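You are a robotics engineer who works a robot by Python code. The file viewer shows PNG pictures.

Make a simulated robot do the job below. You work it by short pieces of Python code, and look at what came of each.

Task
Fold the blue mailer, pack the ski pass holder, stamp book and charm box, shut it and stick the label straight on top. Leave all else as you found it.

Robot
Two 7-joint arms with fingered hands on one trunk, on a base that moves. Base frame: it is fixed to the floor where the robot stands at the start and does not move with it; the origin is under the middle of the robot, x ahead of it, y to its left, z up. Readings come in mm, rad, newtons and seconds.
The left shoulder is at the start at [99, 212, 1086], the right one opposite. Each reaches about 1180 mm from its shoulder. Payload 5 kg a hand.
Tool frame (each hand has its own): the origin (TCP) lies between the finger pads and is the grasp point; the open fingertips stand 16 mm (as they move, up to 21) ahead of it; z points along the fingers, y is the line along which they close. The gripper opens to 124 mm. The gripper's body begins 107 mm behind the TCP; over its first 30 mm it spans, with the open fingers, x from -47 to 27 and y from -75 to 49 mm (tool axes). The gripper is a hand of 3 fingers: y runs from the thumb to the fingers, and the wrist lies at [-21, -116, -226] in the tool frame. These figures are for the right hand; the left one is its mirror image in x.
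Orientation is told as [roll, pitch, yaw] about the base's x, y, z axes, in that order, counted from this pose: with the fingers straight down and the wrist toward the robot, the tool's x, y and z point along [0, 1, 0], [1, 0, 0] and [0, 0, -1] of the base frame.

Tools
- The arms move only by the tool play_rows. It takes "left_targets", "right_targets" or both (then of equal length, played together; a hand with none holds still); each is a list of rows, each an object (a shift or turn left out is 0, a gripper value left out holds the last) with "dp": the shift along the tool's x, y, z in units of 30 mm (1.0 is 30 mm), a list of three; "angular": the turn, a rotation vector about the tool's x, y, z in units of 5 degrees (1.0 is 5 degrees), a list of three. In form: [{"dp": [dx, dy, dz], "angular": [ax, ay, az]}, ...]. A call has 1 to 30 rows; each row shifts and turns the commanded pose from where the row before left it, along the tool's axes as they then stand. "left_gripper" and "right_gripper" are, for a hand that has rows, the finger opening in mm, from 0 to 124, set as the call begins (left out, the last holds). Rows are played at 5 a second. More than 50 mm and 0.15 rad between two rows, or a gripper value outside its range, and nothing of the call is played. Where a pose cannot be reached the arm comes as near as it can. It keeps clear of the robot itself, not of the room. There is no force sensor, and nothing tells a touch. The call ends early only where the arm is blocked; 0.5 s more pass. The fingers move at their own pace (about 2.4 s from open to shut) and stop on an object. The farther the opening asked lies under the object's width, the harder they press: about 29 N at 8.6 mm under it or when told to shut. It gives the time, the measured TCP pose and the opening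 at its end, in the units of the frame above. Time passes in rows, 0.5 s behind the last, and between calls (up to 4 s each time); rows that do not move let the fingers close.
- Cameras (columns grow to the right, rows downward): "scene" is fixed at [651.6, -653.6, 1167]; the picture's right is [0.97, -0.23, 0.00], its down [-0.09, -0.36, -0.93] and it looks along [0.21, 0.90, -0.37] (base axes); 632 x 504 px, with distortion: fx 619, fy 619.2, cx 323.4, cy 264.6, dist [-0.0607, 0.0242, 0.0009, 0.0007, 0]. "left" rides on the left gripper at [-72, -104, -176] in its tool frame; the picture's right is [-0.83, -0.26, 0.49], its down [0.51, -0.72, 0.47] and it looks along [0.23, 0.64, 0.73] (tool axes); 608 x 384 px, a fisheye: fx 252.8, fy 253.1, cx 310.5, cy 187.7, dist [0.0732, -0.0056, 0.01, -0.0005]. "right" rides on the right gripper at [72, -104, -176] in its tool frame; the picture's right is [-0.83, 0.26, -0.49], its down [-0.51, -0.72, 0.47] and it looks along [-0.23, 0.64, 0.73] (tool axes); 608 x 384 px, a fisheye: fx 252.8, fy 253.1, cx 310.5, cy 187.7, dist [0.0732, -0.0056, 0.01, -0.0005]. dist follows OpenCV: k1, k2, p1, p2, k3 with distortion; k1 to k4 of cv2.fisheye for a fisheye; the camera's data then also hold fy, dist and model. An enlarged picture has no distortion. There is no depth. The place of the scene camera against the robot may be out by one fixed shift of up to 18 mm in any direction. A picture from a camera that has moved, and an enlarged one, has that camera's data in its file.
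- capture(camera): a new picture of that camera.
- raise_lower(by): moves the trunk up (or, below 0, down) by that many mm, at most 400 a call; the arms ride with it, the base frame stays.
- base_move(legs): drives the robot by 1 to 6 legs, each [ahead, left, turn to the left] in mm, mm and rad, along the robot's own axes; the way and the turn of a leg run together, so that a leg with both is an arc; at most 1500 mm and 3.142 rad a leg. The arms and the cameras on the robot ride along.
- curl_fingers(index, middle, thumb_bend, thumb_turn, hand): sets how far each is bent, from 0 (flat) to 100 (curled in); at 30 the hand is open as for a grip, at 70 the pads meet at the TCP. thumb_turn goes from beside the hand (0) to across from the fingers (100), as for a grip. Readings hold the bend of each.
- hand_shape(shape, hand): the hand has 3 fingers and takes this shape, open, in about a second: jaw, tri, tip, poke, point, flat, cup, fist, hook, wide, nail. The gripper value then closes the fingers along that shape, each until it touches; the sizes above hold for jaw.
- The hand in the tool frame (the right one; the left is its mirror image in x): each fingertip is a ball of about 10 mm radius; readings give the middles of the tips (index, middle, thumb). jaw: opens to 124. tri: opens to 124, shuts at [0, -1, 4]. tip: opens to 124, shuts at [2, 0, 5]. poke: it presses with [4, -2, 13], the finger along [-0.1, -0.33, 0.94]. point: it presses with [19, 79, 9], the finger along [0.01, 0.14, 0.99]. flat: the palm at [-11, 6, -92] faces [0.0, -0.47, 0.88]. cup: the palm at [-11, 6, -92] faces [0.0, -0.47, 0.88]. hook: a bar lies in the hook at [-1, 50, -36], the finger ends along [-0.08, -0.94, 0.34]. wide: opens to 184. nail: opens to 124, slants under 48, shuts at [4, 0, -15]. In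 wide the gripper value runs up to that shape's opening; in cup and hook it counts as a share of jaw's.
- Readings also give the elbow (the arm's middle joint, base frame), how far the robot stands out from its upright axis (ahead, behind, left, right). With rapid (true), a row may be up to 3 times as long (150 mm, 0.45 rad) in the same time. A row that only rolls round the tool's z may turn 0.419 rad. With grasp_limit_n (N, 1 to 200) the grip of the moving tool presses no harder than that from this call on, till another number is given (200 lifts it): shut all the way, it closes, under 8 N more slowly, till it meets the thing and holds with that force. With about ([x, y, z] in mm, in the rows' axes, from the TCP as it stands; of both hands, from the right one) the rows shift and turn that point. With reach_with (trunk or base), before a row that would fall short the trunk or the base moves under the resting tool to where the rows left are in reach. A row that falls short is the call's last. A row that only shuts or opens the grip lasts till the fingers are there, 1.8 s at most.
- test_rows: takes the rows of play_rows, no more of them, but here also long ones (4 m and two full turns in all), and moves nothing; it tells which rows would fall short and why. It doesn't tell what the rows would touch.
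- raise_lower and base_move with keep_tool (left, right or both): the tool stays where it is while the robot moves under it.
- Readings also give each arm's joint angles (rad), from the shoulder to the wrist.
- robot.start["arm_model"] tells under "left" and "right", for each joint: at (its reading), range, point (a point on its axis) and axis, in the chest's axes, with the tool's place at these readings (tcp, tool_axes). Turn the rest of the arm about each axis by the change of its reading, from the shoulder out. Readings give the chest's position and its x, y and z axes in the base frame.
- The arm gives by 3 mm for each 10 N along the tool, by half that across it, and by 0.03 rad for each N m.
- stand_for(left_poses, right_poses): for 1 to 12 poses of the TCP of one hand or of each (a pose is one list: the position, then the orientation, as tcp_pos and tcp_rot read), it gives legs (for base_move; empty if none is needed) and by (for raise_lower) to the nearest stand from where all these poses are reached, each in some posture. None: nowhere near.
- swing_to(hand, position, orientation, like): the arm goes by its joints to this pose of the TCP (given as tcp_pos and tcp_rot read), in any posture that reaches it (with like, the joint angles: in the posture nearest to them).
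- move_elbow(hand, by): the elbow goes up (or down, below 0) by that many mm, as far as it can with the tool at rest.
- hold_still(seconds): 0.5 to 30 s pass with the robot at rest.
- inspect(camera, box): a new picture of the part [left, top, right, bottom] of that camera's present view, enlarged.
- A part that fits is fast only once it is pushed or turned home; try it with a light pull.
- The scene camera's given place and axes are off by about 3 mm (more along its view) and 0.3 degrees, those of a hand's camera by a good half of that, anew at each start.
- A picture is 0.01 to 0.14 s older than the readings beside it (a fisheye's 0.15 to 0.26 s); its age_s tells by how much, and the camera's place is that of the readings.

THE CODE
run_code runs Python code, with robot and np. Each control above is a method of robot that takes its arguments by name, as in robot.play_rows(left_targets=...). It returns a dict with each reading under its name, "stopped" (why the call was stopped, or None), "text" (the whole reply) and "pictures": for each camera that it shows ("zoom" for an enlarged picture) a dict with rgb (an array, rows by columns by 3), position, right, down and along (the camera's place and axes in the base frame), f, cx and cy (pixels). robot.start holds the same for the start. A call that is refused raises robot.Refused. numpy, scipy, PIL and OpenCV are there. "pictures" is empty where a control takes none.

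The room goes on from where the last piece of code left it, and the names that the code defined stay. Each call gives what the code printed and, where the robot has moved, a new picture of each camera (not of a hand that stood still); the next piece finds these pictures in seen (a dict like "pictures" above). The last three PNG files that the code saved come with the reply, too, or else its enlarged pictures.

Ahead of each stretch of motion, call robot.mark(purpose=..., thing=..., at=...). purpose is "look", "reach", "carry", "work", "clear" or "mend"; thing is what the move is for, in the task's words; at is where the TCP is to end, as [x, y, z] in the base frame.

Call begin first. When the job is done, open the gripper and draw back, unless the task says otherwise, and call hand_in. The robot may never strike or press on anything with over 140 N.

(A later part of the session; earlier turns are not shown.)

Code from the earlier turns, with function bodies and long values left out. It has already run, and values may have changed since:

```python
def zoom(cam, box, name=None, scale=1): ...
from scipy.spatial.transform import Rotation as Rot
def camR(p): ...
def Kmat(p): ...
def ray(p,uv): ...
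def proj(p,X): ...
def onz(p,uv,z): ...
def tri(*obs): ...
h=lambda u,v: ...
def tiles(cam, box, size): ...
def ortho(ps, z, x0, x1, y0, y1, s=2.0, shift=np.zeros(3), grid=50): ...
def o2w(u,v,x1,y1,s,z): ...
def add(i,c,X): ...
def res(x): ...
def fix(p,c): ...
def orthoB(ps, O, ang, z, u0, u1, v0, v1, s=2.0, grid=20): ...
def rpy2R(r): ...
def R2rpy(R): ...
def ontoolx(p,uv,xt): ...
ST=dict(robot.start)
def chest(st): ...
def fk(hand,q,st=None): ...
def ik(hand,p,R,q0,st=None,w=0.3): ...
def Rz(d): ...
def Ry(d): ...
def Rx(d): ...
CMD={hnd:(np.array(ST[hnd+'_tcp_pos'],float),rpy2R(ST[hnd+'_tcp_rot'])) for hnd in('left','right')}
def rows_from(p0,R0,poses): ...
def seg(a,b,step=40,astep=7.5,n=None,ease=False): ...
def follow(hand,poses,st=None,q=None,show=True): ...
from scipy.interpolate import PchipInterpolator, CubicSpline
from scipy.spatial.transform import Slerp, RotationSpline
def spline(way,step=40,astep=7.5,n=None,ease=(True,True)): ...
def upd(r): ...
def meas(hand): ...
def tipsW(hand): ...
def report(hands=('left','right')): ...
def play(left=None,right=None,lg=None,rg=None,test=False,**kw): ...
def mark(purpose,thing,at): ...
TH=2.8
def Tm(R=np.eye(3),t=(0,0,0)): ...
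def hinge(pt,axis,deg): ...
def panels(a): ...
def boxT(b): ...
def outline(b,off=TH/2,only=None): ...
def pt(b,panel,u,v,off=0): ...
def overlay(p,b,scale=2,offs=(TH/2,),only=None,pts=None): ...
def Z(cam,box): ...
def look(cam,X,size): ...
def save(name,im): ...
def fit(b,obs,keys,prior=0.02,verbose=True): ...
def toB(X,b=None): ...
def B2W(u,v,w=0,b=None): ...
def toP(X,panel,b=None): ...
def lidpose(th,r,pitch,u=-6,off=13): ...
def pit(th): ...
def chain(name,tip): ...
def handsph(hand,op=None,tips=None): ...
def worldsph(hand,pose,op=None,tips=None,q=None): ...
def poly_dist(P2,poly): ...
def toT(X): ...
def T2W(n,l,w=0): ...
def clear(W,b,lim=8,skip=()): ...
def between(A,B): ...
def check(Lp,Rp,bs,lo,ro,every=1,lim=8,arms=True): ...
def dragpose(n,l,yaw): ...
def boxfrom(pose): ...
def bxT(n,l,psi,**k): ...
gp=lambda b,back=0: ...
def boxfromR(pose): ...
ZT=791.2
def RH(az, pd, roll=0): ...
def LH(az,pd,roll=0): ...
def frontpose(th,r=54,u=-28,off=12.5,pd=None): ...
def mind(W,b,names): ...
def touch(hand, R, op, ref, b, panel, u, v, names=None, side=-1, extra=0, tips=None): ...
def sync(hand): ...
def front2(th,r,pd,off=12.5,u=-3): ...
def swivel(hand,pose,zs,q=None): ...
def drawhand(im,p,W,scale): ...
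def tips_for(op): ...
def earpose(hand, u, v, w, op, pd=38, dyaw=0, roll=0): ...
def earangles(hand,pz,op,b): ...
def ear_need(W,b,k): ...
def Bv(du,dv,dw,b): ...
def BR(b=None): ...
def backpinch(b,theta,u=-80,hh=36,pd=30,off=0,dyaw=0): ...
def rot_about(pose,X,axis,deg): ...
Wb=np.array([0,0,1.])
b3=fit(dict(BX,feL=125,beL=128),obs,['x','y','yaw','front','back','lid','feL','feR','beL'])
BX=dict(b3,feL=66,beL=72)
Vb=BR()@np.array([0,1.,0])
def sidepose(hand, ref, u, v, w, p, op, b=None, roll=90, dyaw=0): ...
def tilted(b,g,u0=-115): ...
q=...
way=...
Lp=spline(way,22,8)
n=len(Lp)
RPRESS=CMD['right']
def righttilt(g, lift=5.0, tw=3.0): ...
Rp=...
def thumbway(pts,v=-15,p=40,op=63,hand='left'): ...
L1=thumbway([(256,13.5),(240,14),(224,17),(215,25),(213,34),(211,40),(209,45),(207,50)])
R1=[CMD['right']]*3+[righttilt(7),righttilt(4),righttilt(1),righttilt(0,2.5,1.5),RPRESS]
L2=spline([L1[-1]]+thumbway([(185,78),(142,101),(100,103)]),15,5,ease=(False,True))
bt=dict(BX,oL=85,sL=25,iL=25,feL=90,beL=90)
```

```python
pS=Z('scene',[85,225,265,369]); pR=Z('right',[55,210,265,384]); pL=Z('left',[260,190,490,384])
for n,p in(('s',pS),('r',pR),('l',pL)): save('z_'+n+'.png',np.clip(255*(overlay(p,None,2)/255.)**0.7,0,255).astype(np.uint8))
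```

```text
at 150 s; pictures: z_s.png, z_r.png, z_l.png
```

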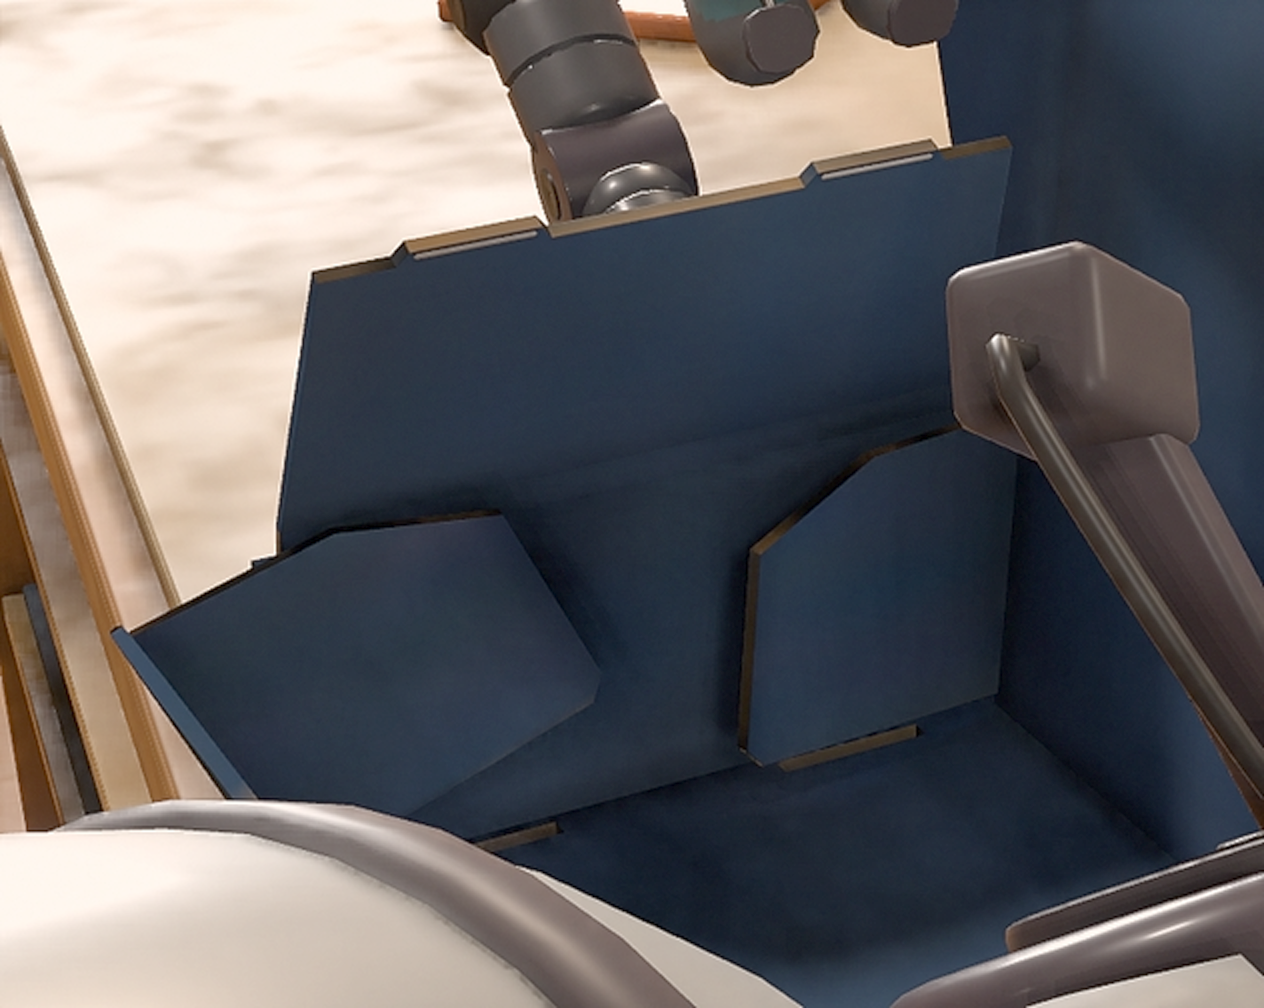

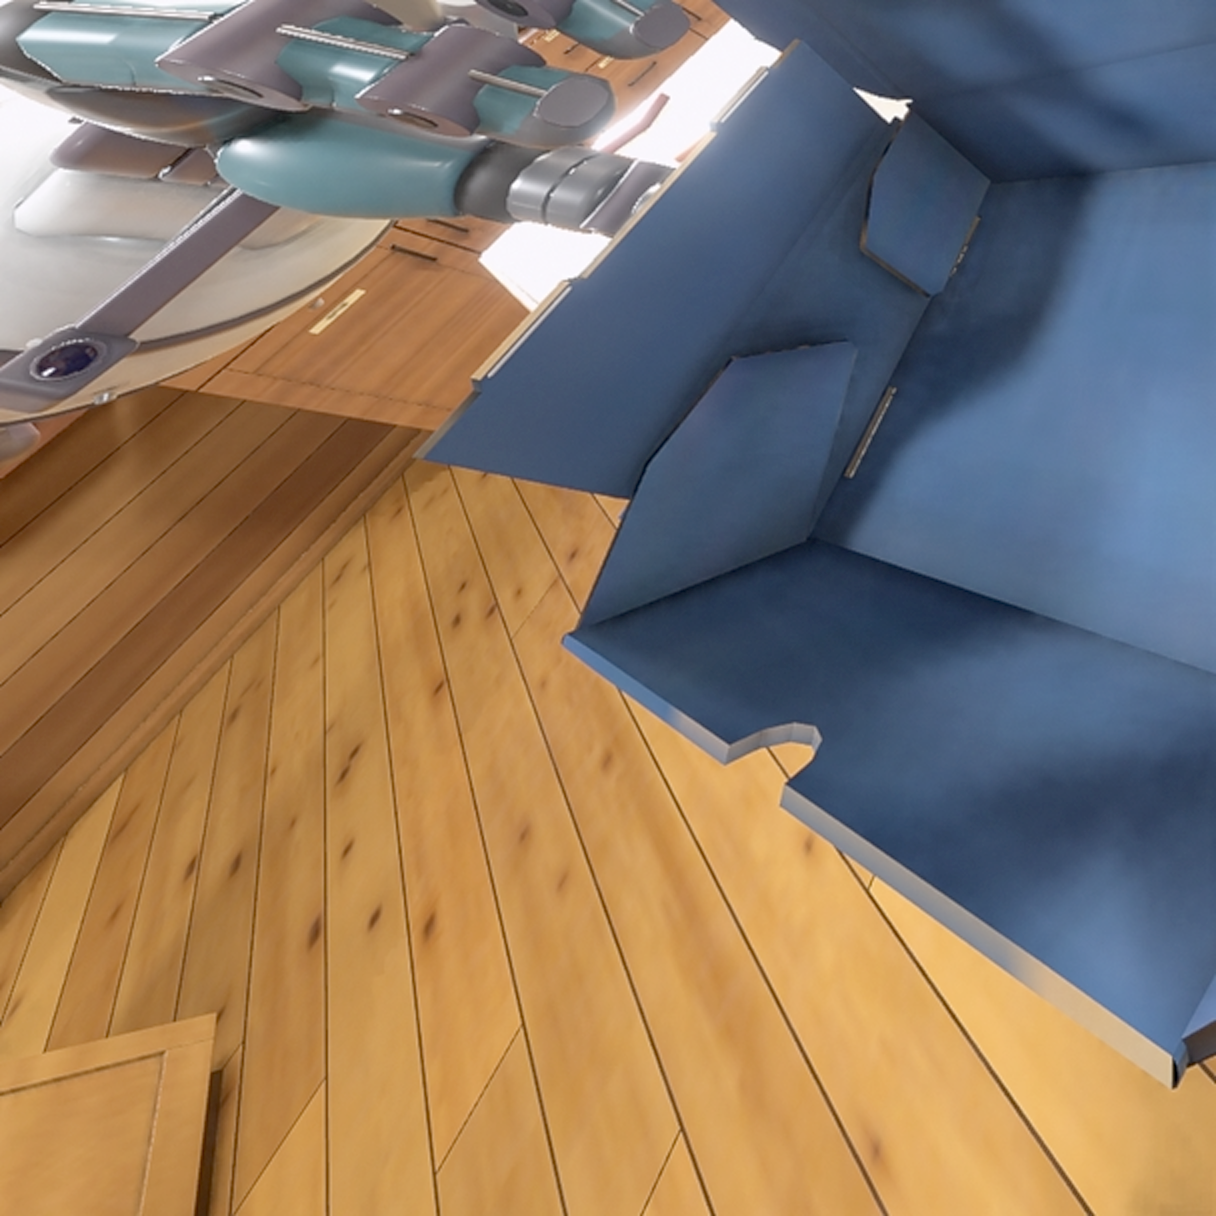

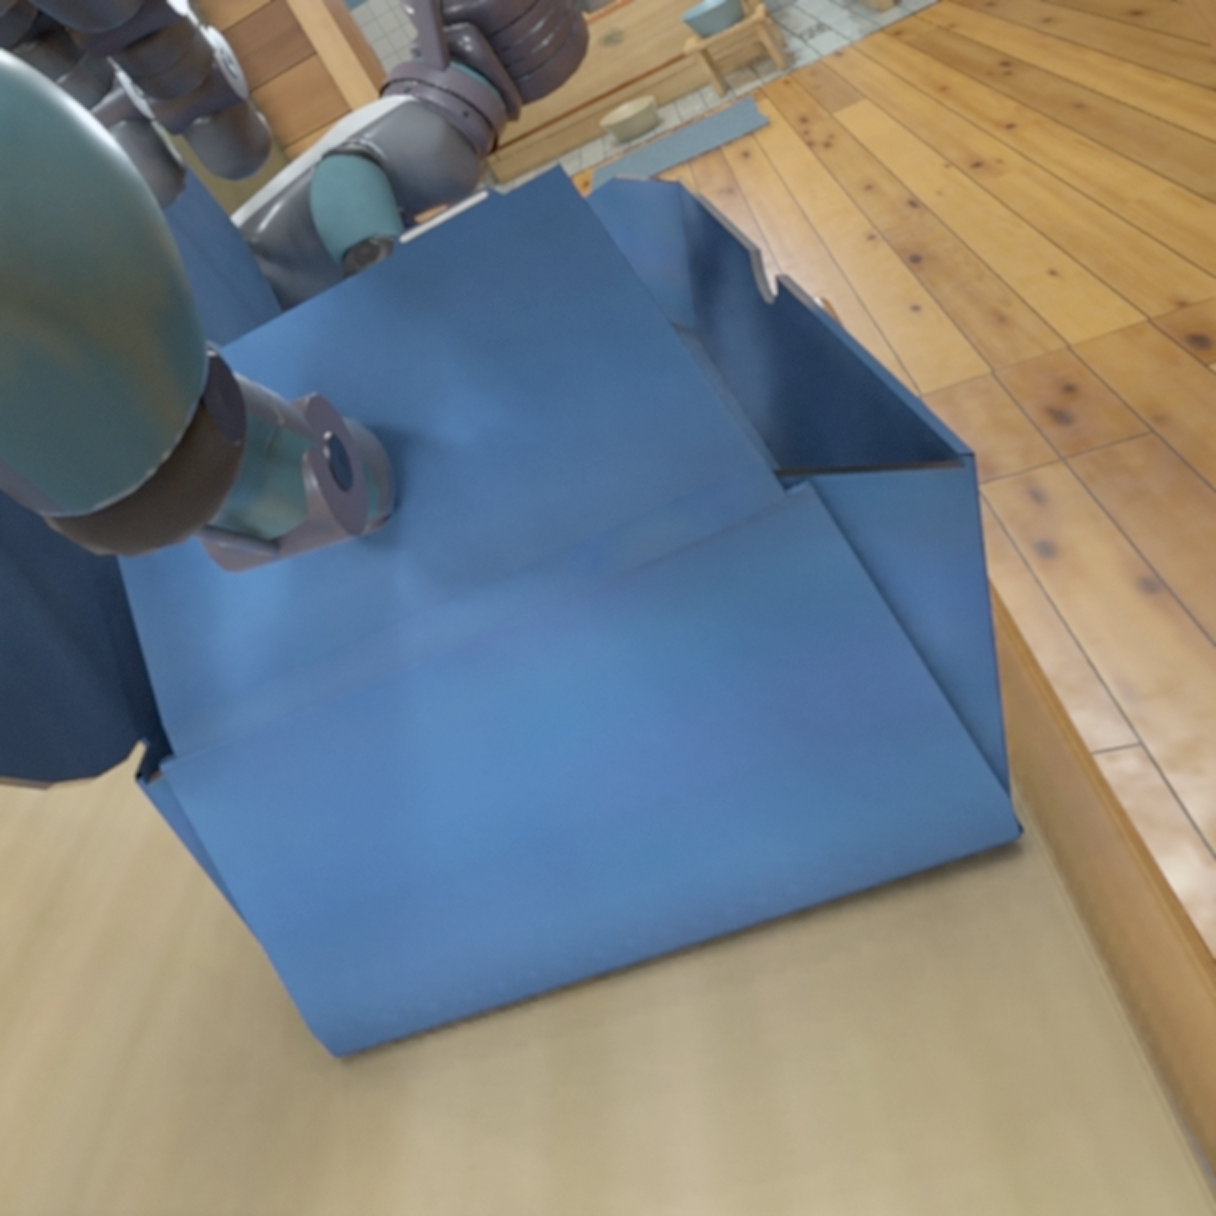

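```python
obs=[(pS,'iL',239,61,1,(313,284)),(pS,'iL',239,-61,1,(1013,149)),(pS,'iL',177.5,63.3,1,(279,524)),(pS,'front',105,129,-1,(111,629)),(pS,'feL',167.3,111.7,1,(499,515)),(pS,'feL',142,124.8,1,(330,536)),(pS,'feL',167.3,73.7,1,(599,671)),(pS,'beL',167.3,-111.7,1,(763,555)),(pS,'beL',167.3,-73.7,1,(748,751)),(pS,'beL',142,-124.8,1,(874,459)),(pS,'base',101.6,-49,1,(919,731)),(pS,'base',101.6,21,1,(558,828)),
(pR,'iL',239,61,1,(428,462)),(pR,'iL',239,-61,1,(800,40)),(pR,'front',105,129,1,(568,634)),(pR,'front',-105,129,1,(1172,1055)),(pR,'base',101.6,21,1,(893,388)),(pR,'base',101.6,49,1,(849,477)),(pR,'feL',167.3,111.7,1,(733,358)),(pR,'beL',167.3,-111.7,1,(868,248)),
(pL,'iL',239,61,-1,(560,164)),(pL,'oL',171.5,67.7,-1,(810,483)),(pL,'oL',108,67.7,-1,(1020,830)),(pL,'oL',108,-67.7,-1,(336,1053)),(pL,'oL',171.5,-67.7,-1,(161,770)),(pL,'front',105,129,-1,(973,454)),(pL,'back',105,-129,-1,(137,779))]
b4=fit(dict(BX,oL=88,sL=15,iL=15,feL=92,beL=100,front=65),obs,['x','y','z','rx','ry','yaw','front','back','feL','beL','oL','sL','iL'])
b4=fit(dict(BX,oL=88,sL=15,iL=15,feL=92,beL=100,front=65),obs,['x','y','yaw','front','back','feL','beL','oL','sL','iL'])
def bright(im,g=0.7): return np.clip(255*(im/255.)**g,0,255).astype(np.uint8)
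save('z_s.png',bright(overlay(pS,b4,2)))
print(np.round(toB(tipsW('left'),b4),1).tolist())
```

```text
{'x': 659.8, 'y': -40.1, 'z': 792.2, 'rx': 0.9, 'ry': 0.3, 'yaw': 111.2, 'front': 66.5, 'back': 82.5, 'feL': 95.5, 'beL': 107.8, 'oL': 92.1, 'sL': -6.5, 'iL': 33.5} res [0.7 0.4 1.6 1.3 0.9 0.8 1.1 0.2 1.  0.6 0.9 1.1 2.  0.4 2.  0.3 1.4 1.9 2.  2.3 1.3 1.2 0.7 1.3 0.7 0.4 0.6]
{'x': 660.1, 'y': -39.4, 'yaw': 111.0, 'front': 67.1, 'back': 82.4, 'feL': 93.4, 'beL': 107.9, 'oL': 92.8, 'sL': 3.5, 'iL': 21.8} res [1.9 0.6 3.6 2.6 0.7 0.8 0.8 0.2 1.2 0.6 1.5 1.7 2.7 1.  0.7 1.2 0.7 0.9 1.8 2.3 2.6 2.2 1.3 2.3 1.1 1.8 0.2]
[[47.9, -4.2, 164.0], [46.7, -28.7, 167.2], [101.9, -6.0, 101.9]]
at 150 s; pictures: z_s.png
```

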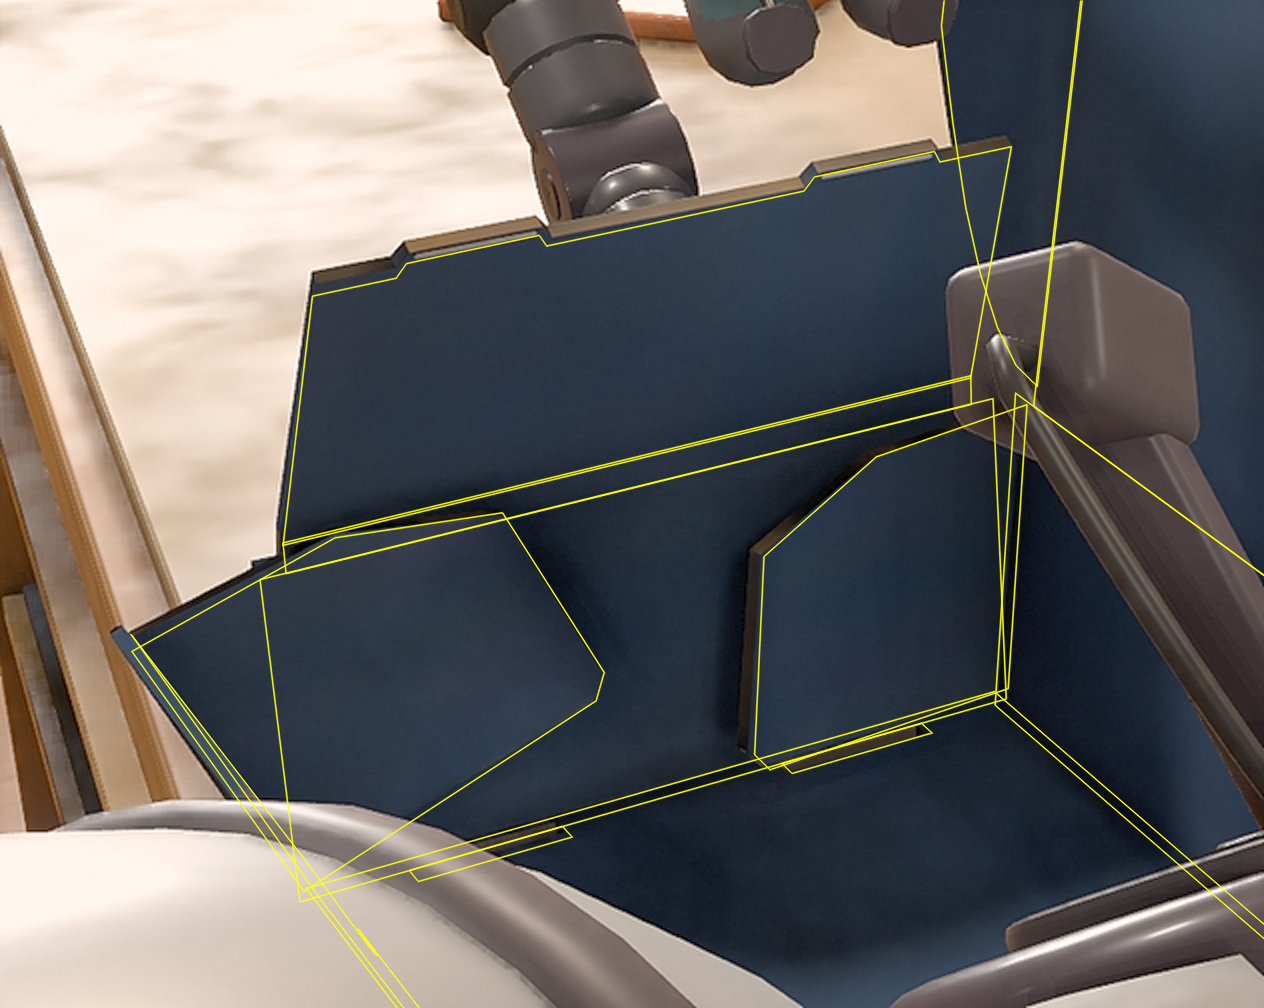

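```python
BX=dict(b4,z=ZT,rx=0,ry=0); YW=BX['yaw']; Ub=BR()@np.array([1.,0,0]); Vb=BR()@np.array([0,1.,0])
LA=spline([CMD['left']]+[sidepose('left','thumb',u,v,w,40,63) for u,v,w in((142,-10,101),(190,-6,86),(240,-2,74))],20,5)
print(len(LA))
mark('reach','blue mailer left inner wall',LA[-1][0])
r=play(LA); report()
bt=dict(BX,oL=47,sL=2,iL=10,feL=82,beL=84,front=72)
pS=Z('scene',[85,215,265,359]); save('z_s.png',bright(overlay(pS,bt,2)))
p=fix(robot.capture(camera='right')['pictures']['right'],'right'); save('cur_right.png',overlay(p,bt,2))
```

```text
9
left tcp [584.6 162.5 898. ] err [ 0.   0.1 -1.4] roterr [-0.   0.1 -0.2] open 64.0 fingers bend [52.0, 51.0, 55.0, 97.0] 
   tips [[-8.5, 35.8, 5.9], [16.0, 39.2, 4.7], [-4.9, -42.9, 5.6]] elbow [149.6, 642.0, 1008.2] q [0.709, 1.154, -0.543, 2.046, -0.48, 0.555, 1.501]
right tcp [758.7 -88.5 831.7] err [ 1.2 -0.4  4.5] roterr [ 0.1 -0.1  0.2] open 0.0 wide bend [71.0, 71.0, 68.0, 100.0] 
   tips [[9.2, 4.6, 4.6], [-13.8, 3.5, 3.8], [2.0, -13.9, 3.5]] elbow [347.4, -568.6, 1038.5] q [1.497, 0.915, -1.349, 1.625, 2.234, -0.398, 0.075]
t 152.6 stopped None chest [58.9, 0.2, 1218.6]
at 153 s; pictures: scene, left, z_s.png, cur_right.png
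```

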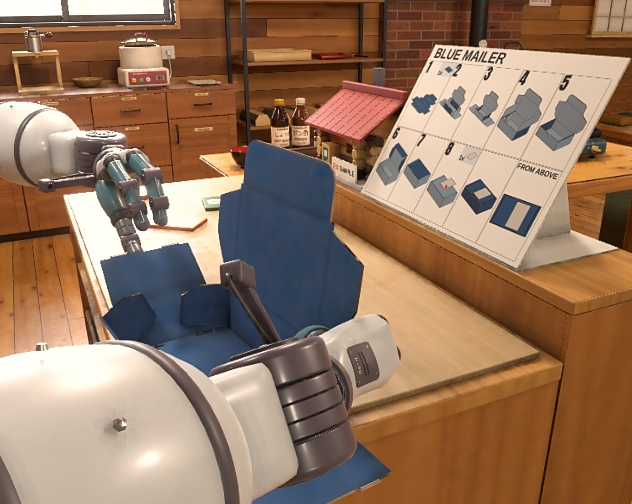

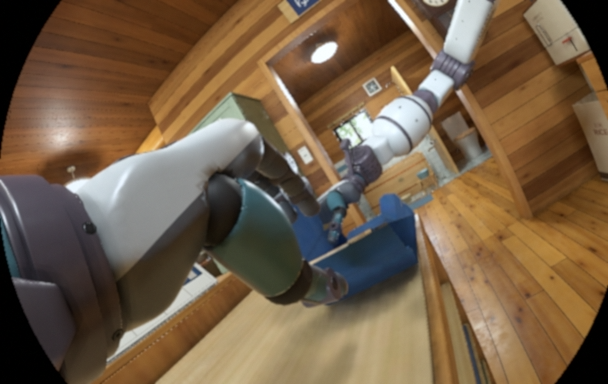

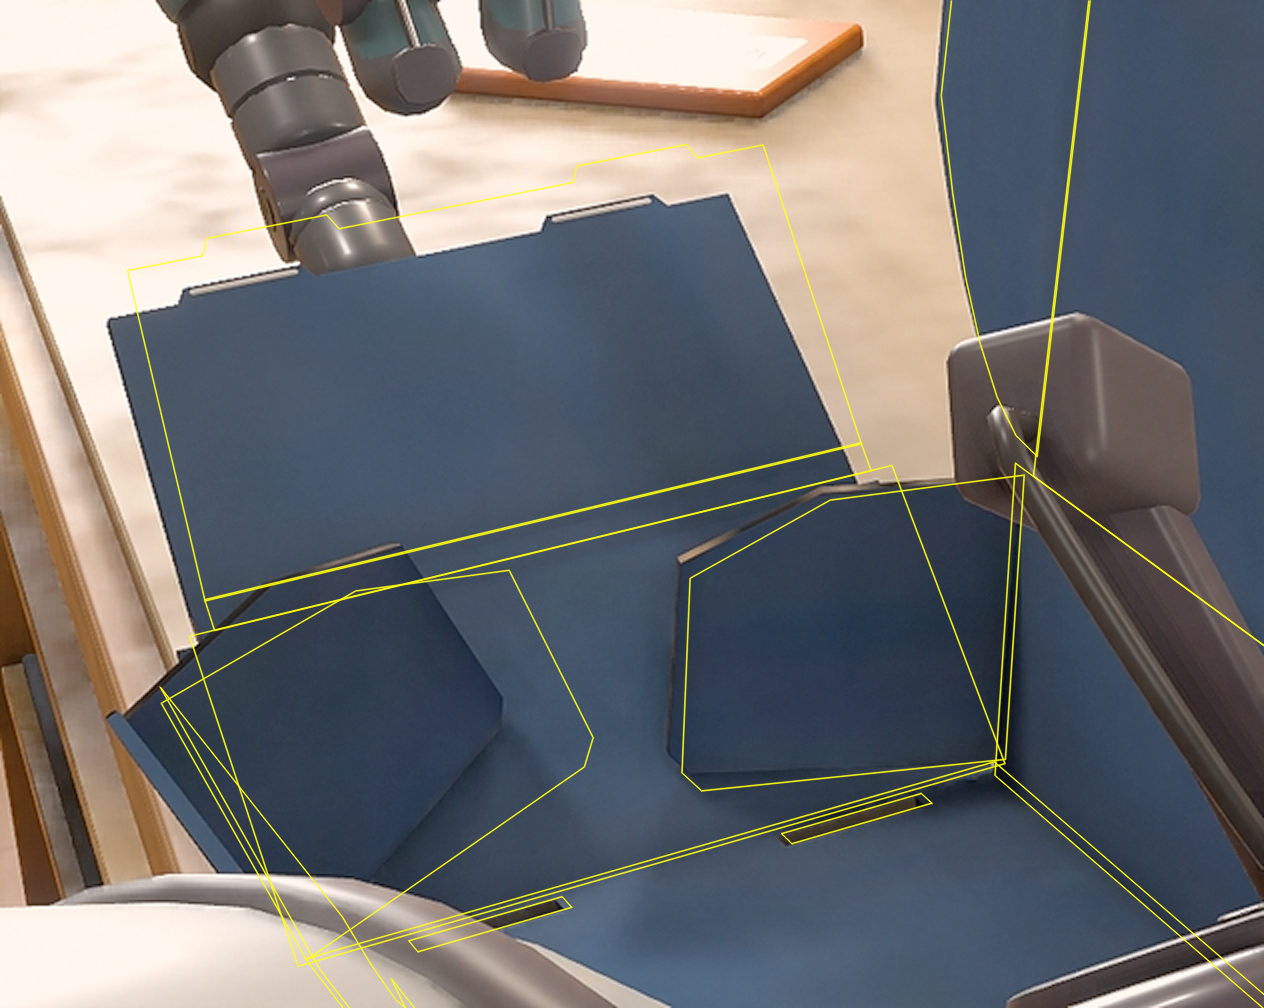

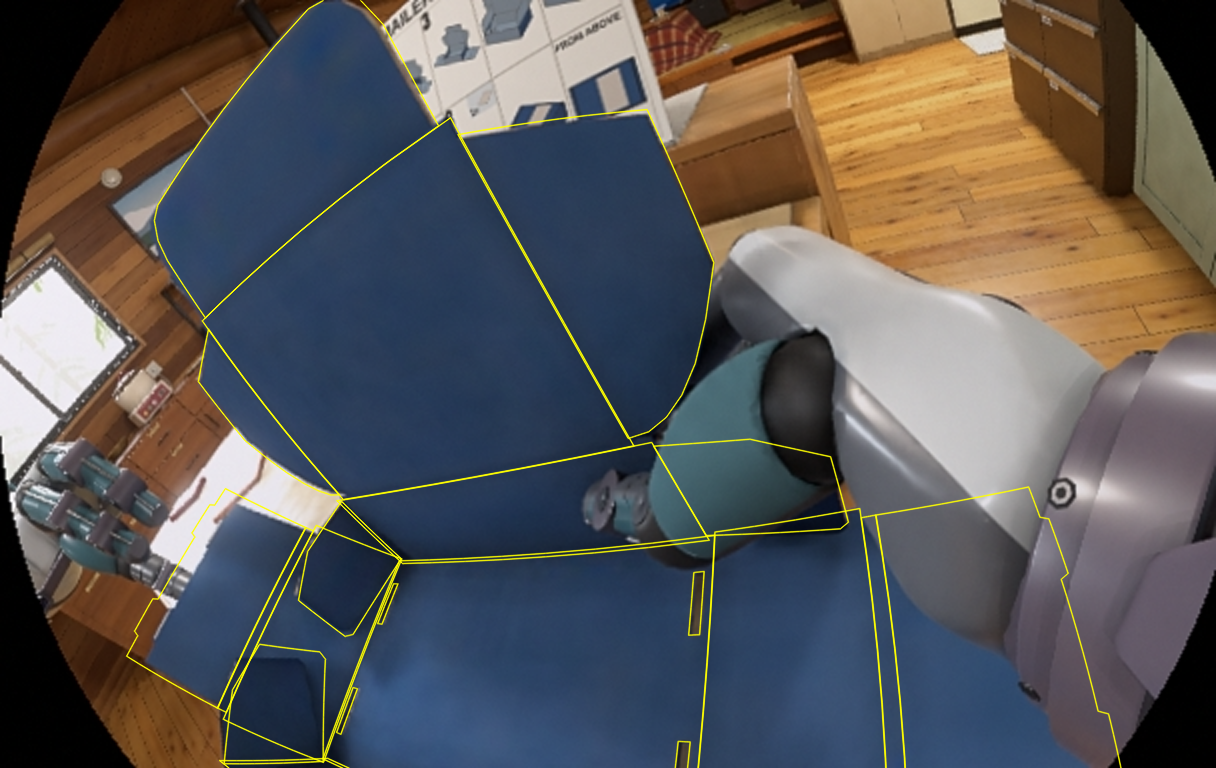

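```python
obs=[(pS,'iL',239,61,1,(109,322)),(pS,'iL',239,-61,1,(728,195)),(pS,'front',105,129,-1,(107,715)),(pS,'feL',167.3,111.7,1,(402,548)),(pS,'feL',167.3,73.7,1,(503,698)),(pS,'beL',167.3,-111.7,1,(682,562)),(pS,'beL',142,-124.8,1,(824,492)),(pS,'oL',171.5,67.7,1,(179,653))]
b5=fit(dict(bt,sL=3),obs,['front','feL','beL','oL','iL'])
print('edge',toB(pt(b5,'iL',242,0)),'hinge',toB(pt(b5,'iL',177.5,0)))
op=45
def fway(pts,hand='left',v=-5,op=45): return [sidepose(hand,'fingers',u,v,w,p,op) for u,w,p in pts]
LB=spline([CMD['left']]+fway([(214,118,40),(229,90,40),(218,70,40)]),15,5)
for i,pz in enumerate(LB):
    W=worldsph('left',pz,max(45,60-10*i)); print(i,np.round(toB(W[[9,19,29],:3])).tolist(),clear(W,b5,10))
```

```text
{'front': 66.7, 'feL': 61.7, 'beL': 77.5, 'oL': 39.8, 'iL': 0.7} res [0.2 0.7 0.9 1.8 0.9 0.5 0.2 0.9]
edge [[207.9   0.   89.2]] hinge [[161.2   0.   44.7]]
0 [[194.0, 7.0, 135.0], [193.0, -18.0, 135.0], [246.0, -2.0, 74.0]] {}
1 [[210.0, 7.0, 123.0], [209.0, -17.0, 124.0], [256.0, -1.0, 71.0]] {}
2 [[221.0, 7.0, 111.0], [221.0, -17.0, 111.0], [264.0, -1.0, 63.0]] {}
3 [[228.0, 7.0, 98.0], [228.0, -17.0, 98.0], [271.0, -1.0, 50.0]] {}
4 [[228.0, 7.0, 84.0], [227.0, -17.0, 84.0], [271.0, -1.0, 35.0]] {'iL:middle': 9}
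5 [[222.0, 7.0, 75.0], [222.0, -17.0, 75.0], [265.0, -1.0, 26.0]] {'iL:index': 6, 'iL:middle': 3}
6 [[218.0, 7.0, 71.0], [218.0, -17.0, 71.0], [261.0, -1.0, 22.0]] {'iL:index': 4, 'iL:middle': 0}
at 153 s; pictures: none, as the robot has not moved
```

```python
LB=spline([CMD['left']]+fway([(214,118,39),(229,90,37),(222,70,35)]),15,5,ease=(True,False))
LC=spline([LB[-1]]+fway([(197,73,35),(168,88,37),(135,102,39),(105,105,41),(84,101,44),(72,94,47)]),13,4,ease=(False,True))
print(len(LB),len(LC))
check(LB+LC,None,None,45,0,every=4)
play(LB+LC,test=True)
mark('work','blue mailer left inner wall',LC[-1][0])
r=play(LB+LC,lg=45); upd(robot.hold_still(seconds=0.5)); report()
print(np.round(toB(tipsW('left')),1).tolist())
bt=dict(BX,oL=90,sL=25,iL=42,feL=95,beL=92,front=67)
pS=Z('scene',[85,225,265,369]); save('z_s.png',bright(overlay(pS,None,2)))
pR=Z('right',[55,210,265,384]); save('z_r.png',bright(overlay(pR,bt,2)))
pL=Z('left',[260,150,490,380]); save('z_l.png',bright(overlay(pL,None,2)))
```

```text
7 13
0 L {} R {} LR (270, 'middle', 'index') 
4 L {} R {} LR (292, 'middle', 'thumb') 
8 L {} R {} LR (257, 'middle', 'thumb') 
12 L {} R {} LR (218, 'middle', 'thumb') 
16 L {} R {} LR (173, 'middle', 'thumb') 
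19 L {} R {} LR (145, 'middle', 'thumb') 
ql [0.91, 0.9, -0.69, 2.02, -1.21, 0.51, 2.13] [223.9 571.  926.9] qr [1.49, 0.91, -1.35, 1.62, 2.24, -0.39, 0.07] [ 347.  -568.5 1037.2]
every row is in reach
left fingertips at the last pose, as now bent (base frame): [[630.0, 22.0, 886.0], [653.0, 29.0, 890.0], [611.0, 78.0, 833.0]]
left tcp [626.2  55.4 868.2] err [0.4 2.  1.4] roterr [-0.3 -0.2 -0.2] open 45.6 wide bend [55.0, 56.0, 55.0, 100.0] 
   tips [[-7.7, 31.8, 4.4], [14.8, 32.3, 4.7], [0.9, -32.3, 2.1]] elbow [260.6, 608.1, 1006.7] q [1.176, 1.03, -1.056, 2.016, -0.803, 0.325, 1.82]
right tcp [758.4 -88.6 831.6] err [ 0.9 -0.5  4.4] roterr [-0.2 -0.1  0.2] open 0.0 wide bend [71.0, 71.0, 68.0, 100.0] 
   tips [[9.2, 4.6, 4.6], [-13.8, 3.5, 3.8], [2.0, -13.9, 3.5]] elbow [347.4, -568.6, 1038.5] q [1.496, 0.915, -1.349, 1.623, 2.234, -0.4, 0.075]
t 157.8 stopped None chest [58.6, 0.4, 1218.6]
[[74.5, 5.4, 97.0], [73.8, -17.1, 97.2], [122.7, -3.4, 54.7]]
at 158 s; pictures: scene, left, z_s.png, z_r.png, z_l.png
```

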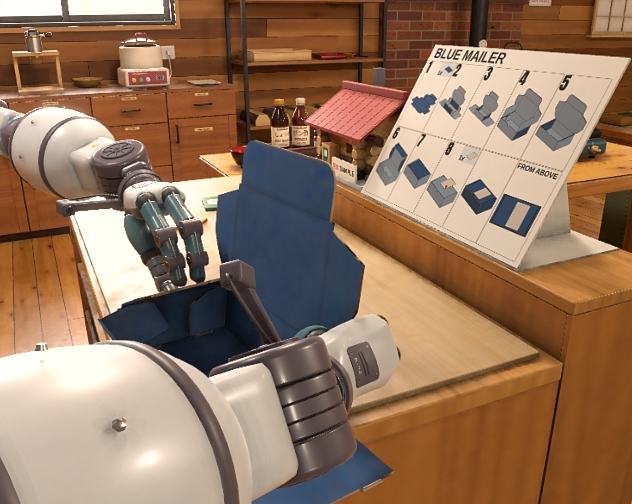

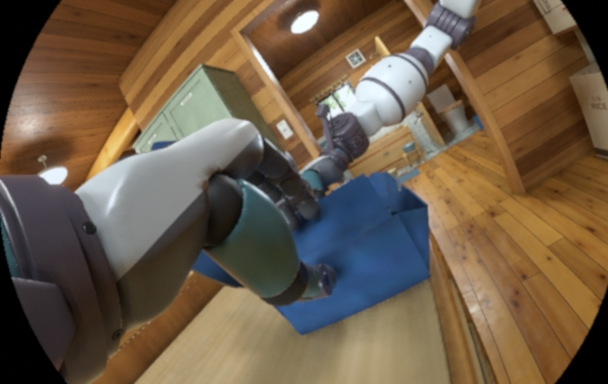

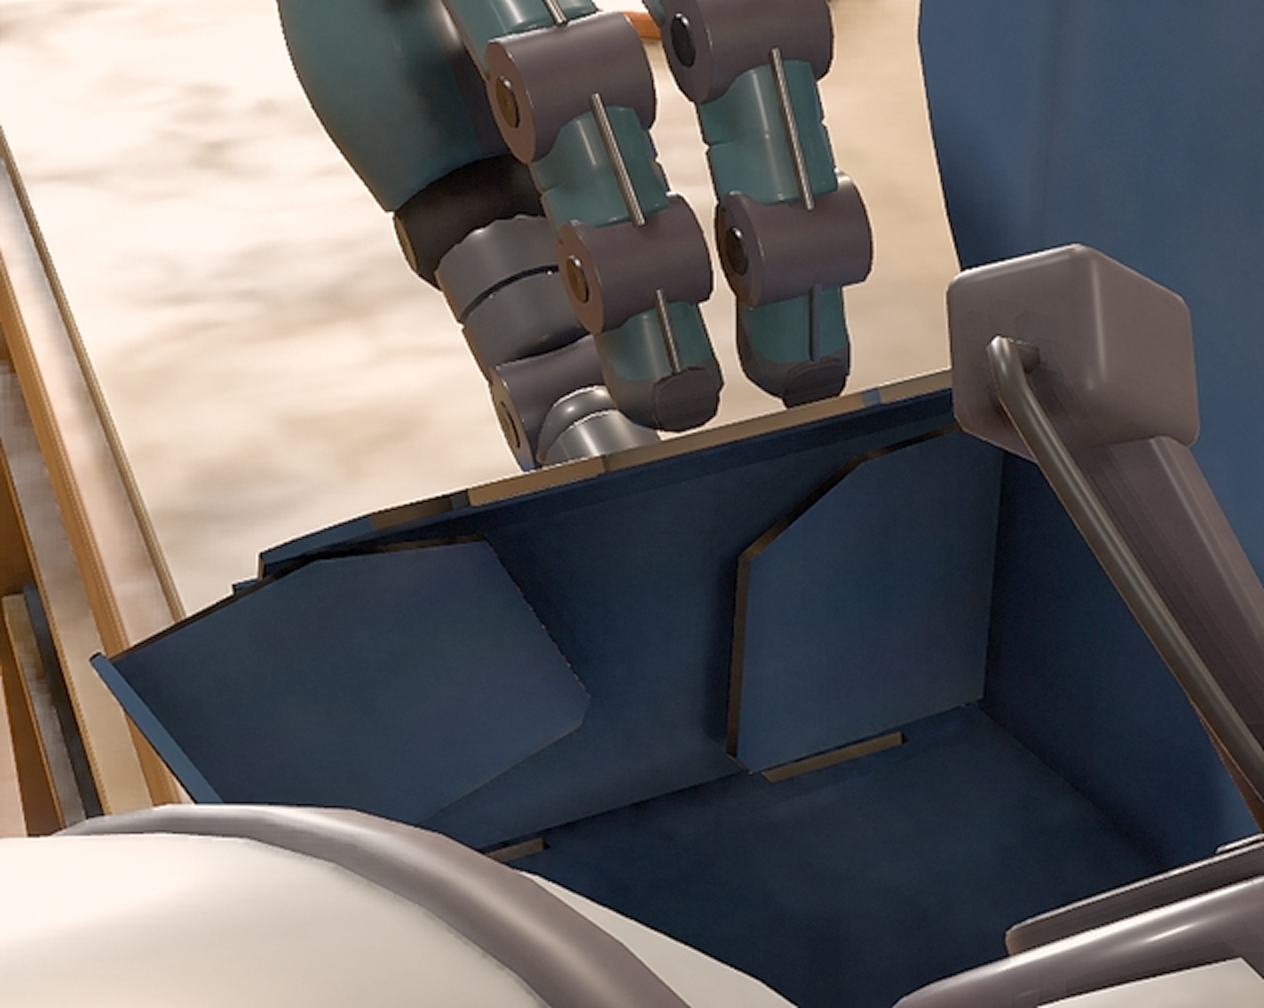

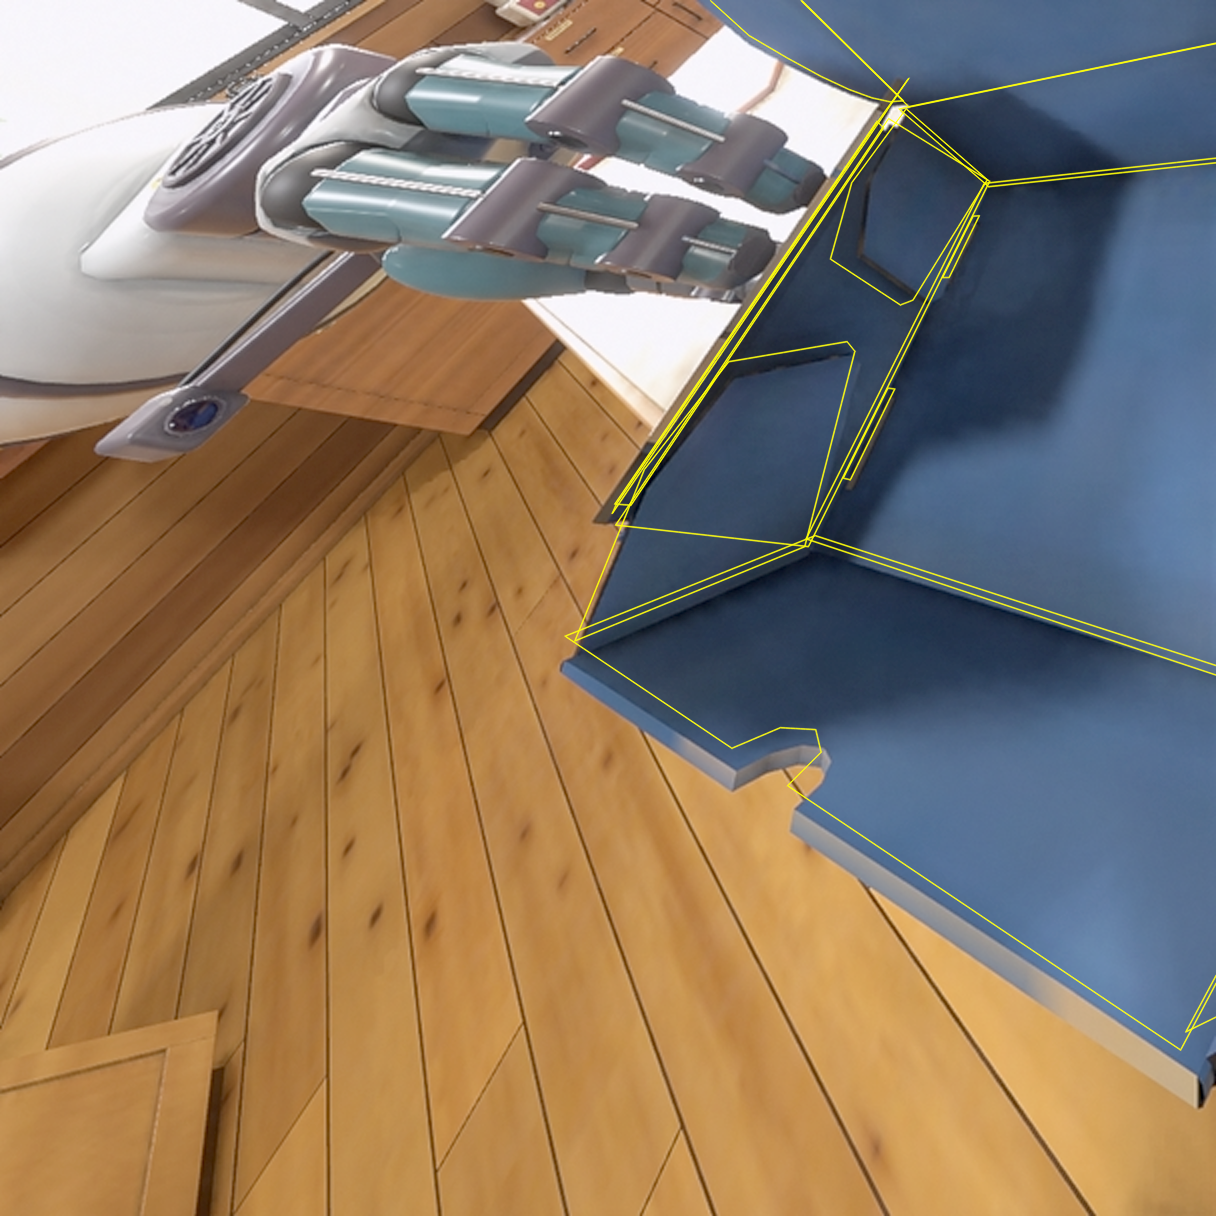

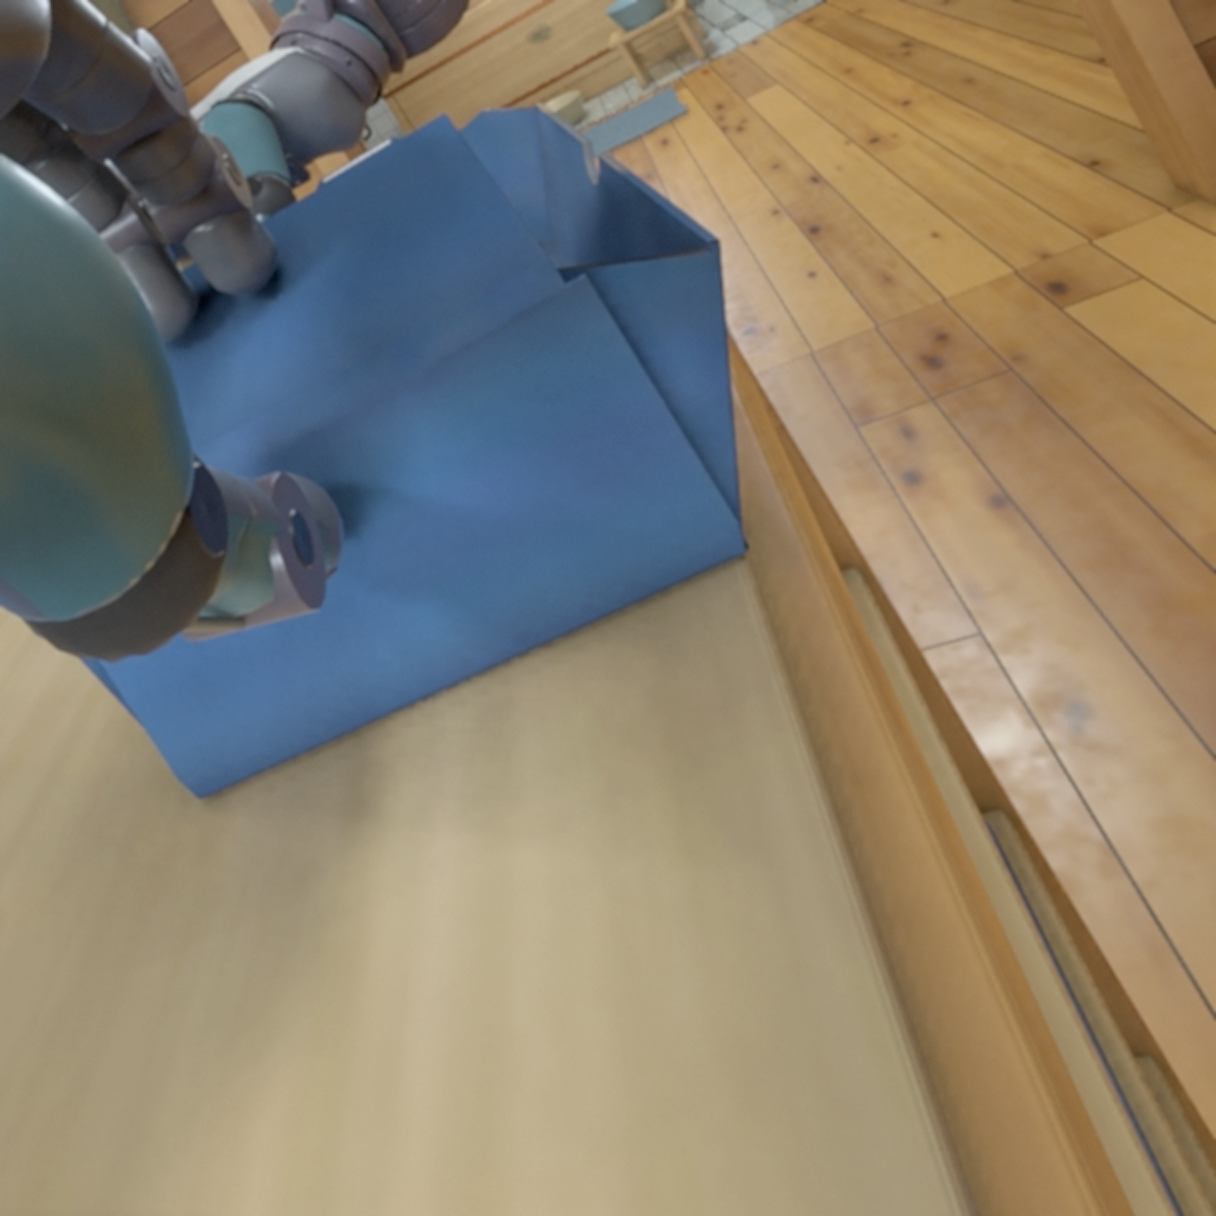

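```python
obs=[(pS,'front',105,129,-1,(91,658)),(pS,'feL',167.3,111.7,1,(484,541)),(pS,'feL',142,124.8,1,(318,562)),(pS,'feL',167.3,73.7,1,(588,692)),(pS,'beL',167.3,-111.7,1,(749,558)),(pS,'beL',142,-124.8,1,(859,463)),(pS,'base',101.6,-49,1,(905,739)),(pS,'base',101.6,21,1,(546,844)),(pS,'oL',171.5,67.7,-1,(233,586)),
(pR,'front',105,129,1,(562,660)),(pR,'front',-105,129,1,(1197,1077)),(pR,'base',101.6,49,1,(850,489)),
(pL,'iL',239,61,-1,(446,115)),(pL,'iL',177.5,63.3,-1,(558,268)),(pL,'oL',171.5,67.7,-1,(585,275)),(pL,'oL',108,67.7,-1,(746,549)),(pL,'oL',108,-67.7,-1,(201,797)),(pL,'front',105,129,-1,(718,241))]
b6=fit(dict(bt,feR=27,beR=7),obs,['x','y','yaw','front','back','feL','beL','oL','sL','iL'])
BX=b6; YW=BX['yaw']; Ub=BR()@np.array([1.,0,0]); Vb=BR()@np.array([0,1.,0])
print(np.round(toB(tipsW('left')),1).tolist(),clear(worldsph('left',meas('left'),tips=ST['left_fingertips']),BX,6))
def endpose(hand,u,v,w,pd=29,roll=0,dyaw=0,b=None):
    b=b or BX
    if hand=='right': return B2W(-u,v,w,b),RH(b['yaw']-dyaw,pd,roll)
    return B2W(u,v,w,b),LH(b['yaw']-180+dyaw,pd,roll)
print('tcp now',toB(CMD['right'][0]))
p0=CMD['right']
key={0:p0,2:(p0[0]+Wb*4,p0[1]),6:endpose('right',105,-72,42,31,0,5),11:endpose('right',172,-42,40,29,0,0),15:endpose('right',168,-16,36,29,0,0),18:endpose('right',130,-3,33,29,0,0),22:endpose('right',78,-1,31,29,0,0)}
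def keyed(key):
    ks=sorted(key); fp=PchipInterpolator(ks,[key[k][0] for k in ks]); fr=Slerp(ks,Rot.from_matrix([key[k][1] for k in ks]))
    return [(fp(i),fr(i).as_matrix()) for i in range(1,ks[-1]+1)]
Rp=keyed(key); bo=dict(BX,back=63)
for i,pz in enumerate(Rp):
    op=min(184,10.3*(i+1)); W=worldsph('right',pz,op); print(i,round(op),np.round(toB(W[[9,19,29],:3])).tolist(),clear(W,bo if i>4 else dict(BX,back=82-4*i),5))
```

```text
{'x': 657.7, 'y': -42.1, 'yaw': 112.1, 'front': 67.0, 'back': 81.3, 'feL': 98.6, 'beL': 108.3, 'oL': 92.7, 'sL': 80.7, 'iL': -23.3} res [0.3 0.7 0.9 1.  0.3 0.4 0.6 0.4 0.7 2.  0.6 3.  0.7 1.7 1.  1.7 2.  2.1]
[[76.2, 0.8, 97.0], [75.1, -21.7, 97.2], [124.2, -8.9, 54.7]] {'iL:index': 5, 'iL:middle': 4}
tcp now [[-80.2 -75.2  37.4]]
0 10 [[-74.0, -91.0, 45.0], [-86.0, -90.0, 23.0], [-75.0, -60.0, 38.0]] {'back:thumb': -1}
1 21 [[-75.0, -96.0, 47.0], [-87.0, -95.0, 25.0], [-74.0, -55.0, 40.0]] {}
2 31 [[-78.0, -101.0, 47.0], [-90.0, -100.0, 26.0], [-76.0, -50.0, 40.0]] {'wR:index': 3}
3 41 [[-84.0, -106.0, 48.0], [-96.0, -105.0, 26.0], [-82.0, -45.0, 41.0]] {'wR:index': 3}
4 52 [[-92.0, -110.0, 48.0], [-104.0, -109.0, 27.0], [-90.0, -39.0, 42.0]] {'wR:index': 3}
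5 62 [[-100.0, -113.0, 49.0], [-113.0, -112.0, 27.0], [-99.0, -31.0, 42.0]] {}
6 72 [[-112.0, -113.0, 49.0], [-124.0, -113.0, 27.0], [-111.0, -21.0, 42.0]] {}
7 82 [[-128.0, -111.0, 48.0], [-140.0, -111.0, 27.0], [-128.0, -8.0, 41.0]] {}
8 93 [[-145.0, -108.0, 48.0], [-156.0, -109.0, 26.0], [-146.0, 4.0, 41.0]] {}
9 103 [[-158.0, -107.0, 48.0], [-170.0, -108.0, 26.0], [-161.0, 17.0, 41.0]] {}
10 113 [[-164.0, -108.0, 47.0], [-176.0, -109.0, 25.0], [-170.0, 25.0, 40.0]] {}
11 124 [[-165.0, -109.0, 46.0], [-177.0, -110.0, 24.0], [-171.0, 34.0, 39.0]] {}
12 134 [[-167.0, -108.0, 47.0], [-179.0, -108.0, 25.0], [-172.0, 46.0, 40.0]] {'feR:thumb': 1}
13 144 [[-168.0, -105.0, 47.0], [-179.0, -106.0, 25.0], [-173.0, 59.0, 40.0]] {'feR:thumb': 2}
14 154 [[-168.0, -103.0, 47.0], [-180.0, -103.0, 26.0], [-174.0, 72.0, 40.0]] {}
15 165 [[-164.0, -102.0, 49.0], [-176.0, -102.0, 27.0], [-169.0, 83.0, 42.0]] {}
16 175 [[-153.0, -103.0, 50.0], [-165.0, -103.0, 28.0], [-159.0, 92.0, 43.0]] {'feR:thumb': 3}
17 184 [[-142.0, -104.0, 51.0], [-154.0, -105.0, 29.0], [-147.0, 100.0, 44.0]] {'feR:thumb': -3, 'beR:index': 4}
18 184 [[-129.0, -102.0, 50.0], [-141.0, -103.0, 28.0], [-135.0, 101.0, 43.0]] {'feR:thumb': -9, 'beR:index': 0}
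19 184 [[-116.0, -101.0, 50.0], [-128.0, -102.0, 28.0], [-122.0, 102.0, 43.0]] {'back:index': 2, 'feR:thumb': -13, 'beR:index': -2, 'wR:index': 2}
20 184 [[-103.0, -101.0, 49.0], [-115.0, -102.0, 27.0], [-108.0, 103.0, 42.0]] {'front:thumb': -2, 'back:index': -4, 'lid:index': -1, 'feR:thumb': -12, 'beR:index': -4, 'beR:middle': 1, 'wR:index': -4}
21 184 [[-90.0, -102.0, 49.0], [-102.0, -103.0, 27.0], [-95.0, 101.0, 42.0]] {'front:thumb': -12, 'back:index': -5, 'lid:index': -4, 'feR:thumb': -10, 'beR:index': -4, 'beR:middle': -3, 'wR:index': -8}
at 158 s; pictures: none, as the robot has not moved
```

```python
BX.update(sL=55,iL=8)
key={0:p0,2:(p0[0]+Wb*4,p0[1]),6:endpose('right',106,-72,41,31,0,5),11:endpose('right',178,-42,38,29,0,0),15:endpose('right',174,-14,33,29,0,0),18:endpose('right',138,1,29,29,0,0),22:endpose('right',84,3,27,29,0,0)}
Rp=keyed(key)
for i in(11,12,13,14,16,18,19,20,21):
    op=min(184,10.3*(i+1)); W=worldsph('right',Rp[i],op); print(i,round(op),np.round(toB(W[[9,19,29],:3])).tolist(),clear(W,bo,5))
play(None,Rp,test=True)
mark('reach','blue mailer front and back walls',Rp[-1][0])
r=play(None,Rp[:16],rg=184); report(('right',))
for c in ['scene','right']:
    p=fix(robot.capture(camera=c)['pictures'][c],c)
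    save('cur_'+c+'.png',bright(overlay(p,bo,2)))
```

```text
11 124 [[-172.0, -110.0, 44.0], [-183.0, -110.0, 22.0], [-177.0, 34.0, 37.0]] {}
12 134 [[-173.0, -107.0, 44.0], [-185.0, -108.0, 22.0], [-179.0, 46.0, 37.0]] {}
13 144 [[-174.0, -104.0, 44.0], [-186.0, -105.0, 22.0], [-179.0, 61.0, 37.0]] {}
14 154 [[-174.0, -101.0, 44.0], [-186.0, -101.0, 23.0], [-180.0, 74.0, 37.0]] {}
16 175 [[-161.0, -99.0, 46.0], [-172.0, -100.0, 24.0], [-166.0, 96.0, 39.0]] {'beR:index': 4}
18 184 [[-137.0, -98.0, 46.0], [-149.0, -99.0, 24.0], [-143.0, 106.0, 39.0]] {'feR:thumb': -2, 'beR:index': -2}
19 184 [[-124.0, -97.0, 46.0], [-136.0, -98.0, 24.0], [-129.0, 107.0, 39.0]] {'feR:thumb': -10, 'beR:index': -5, 'beR:middle': 4}
20 184 [[-110.0, -97.0, 45.0], [-122.0, -98.0, 23.0], [-116.0, 107.0, 38.0]] {'back:index': -3, 'feR:thumb': -12, 'beR:index': -7, 'beR:middle': 0, 'wR:index': 3}
21 184 [[-96.0, -98.0, 45.0], [-108.0, -99.0, 23.0], [-101.0, 106.0, 38.0]] {'front:thumb': -7, 'back:index': -6, 'lid:index': -2, 'feR:thumb': -13, 'beR:index': -7, 'beR:middle': -4, 'wR:index': -4}
every row is in reach
right fingertips at the last pose, as now bent (base frame): [[688.0, -111.0, 824.0], [692.0, -122.0, 805.0], [674.0, -122.0, 819.0]]
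right tcp [ 725.7 -192.9  824.5] err [-1.3  0.3  1.7] roterr [-0.1 -0.2  0.1] open 184.2 wide bend [15.0, 16.0, 0.0, 100.0] 
   tips [[8.9, 100.6, -19.4], [-16.7, 102.0, -18.6], [0.3, -103.4, -19.4]] elbow [305.4, -596.6, 1033.6] q [1.377, 0.998, -1.185, 1.508, 2.463, -0.74, -0.251]
t 161.5 stopped None chest [59.7, -0.2, 1219.2]
at 162 s; pictures: scene, right, cur_scene.png, cur_right.png
```

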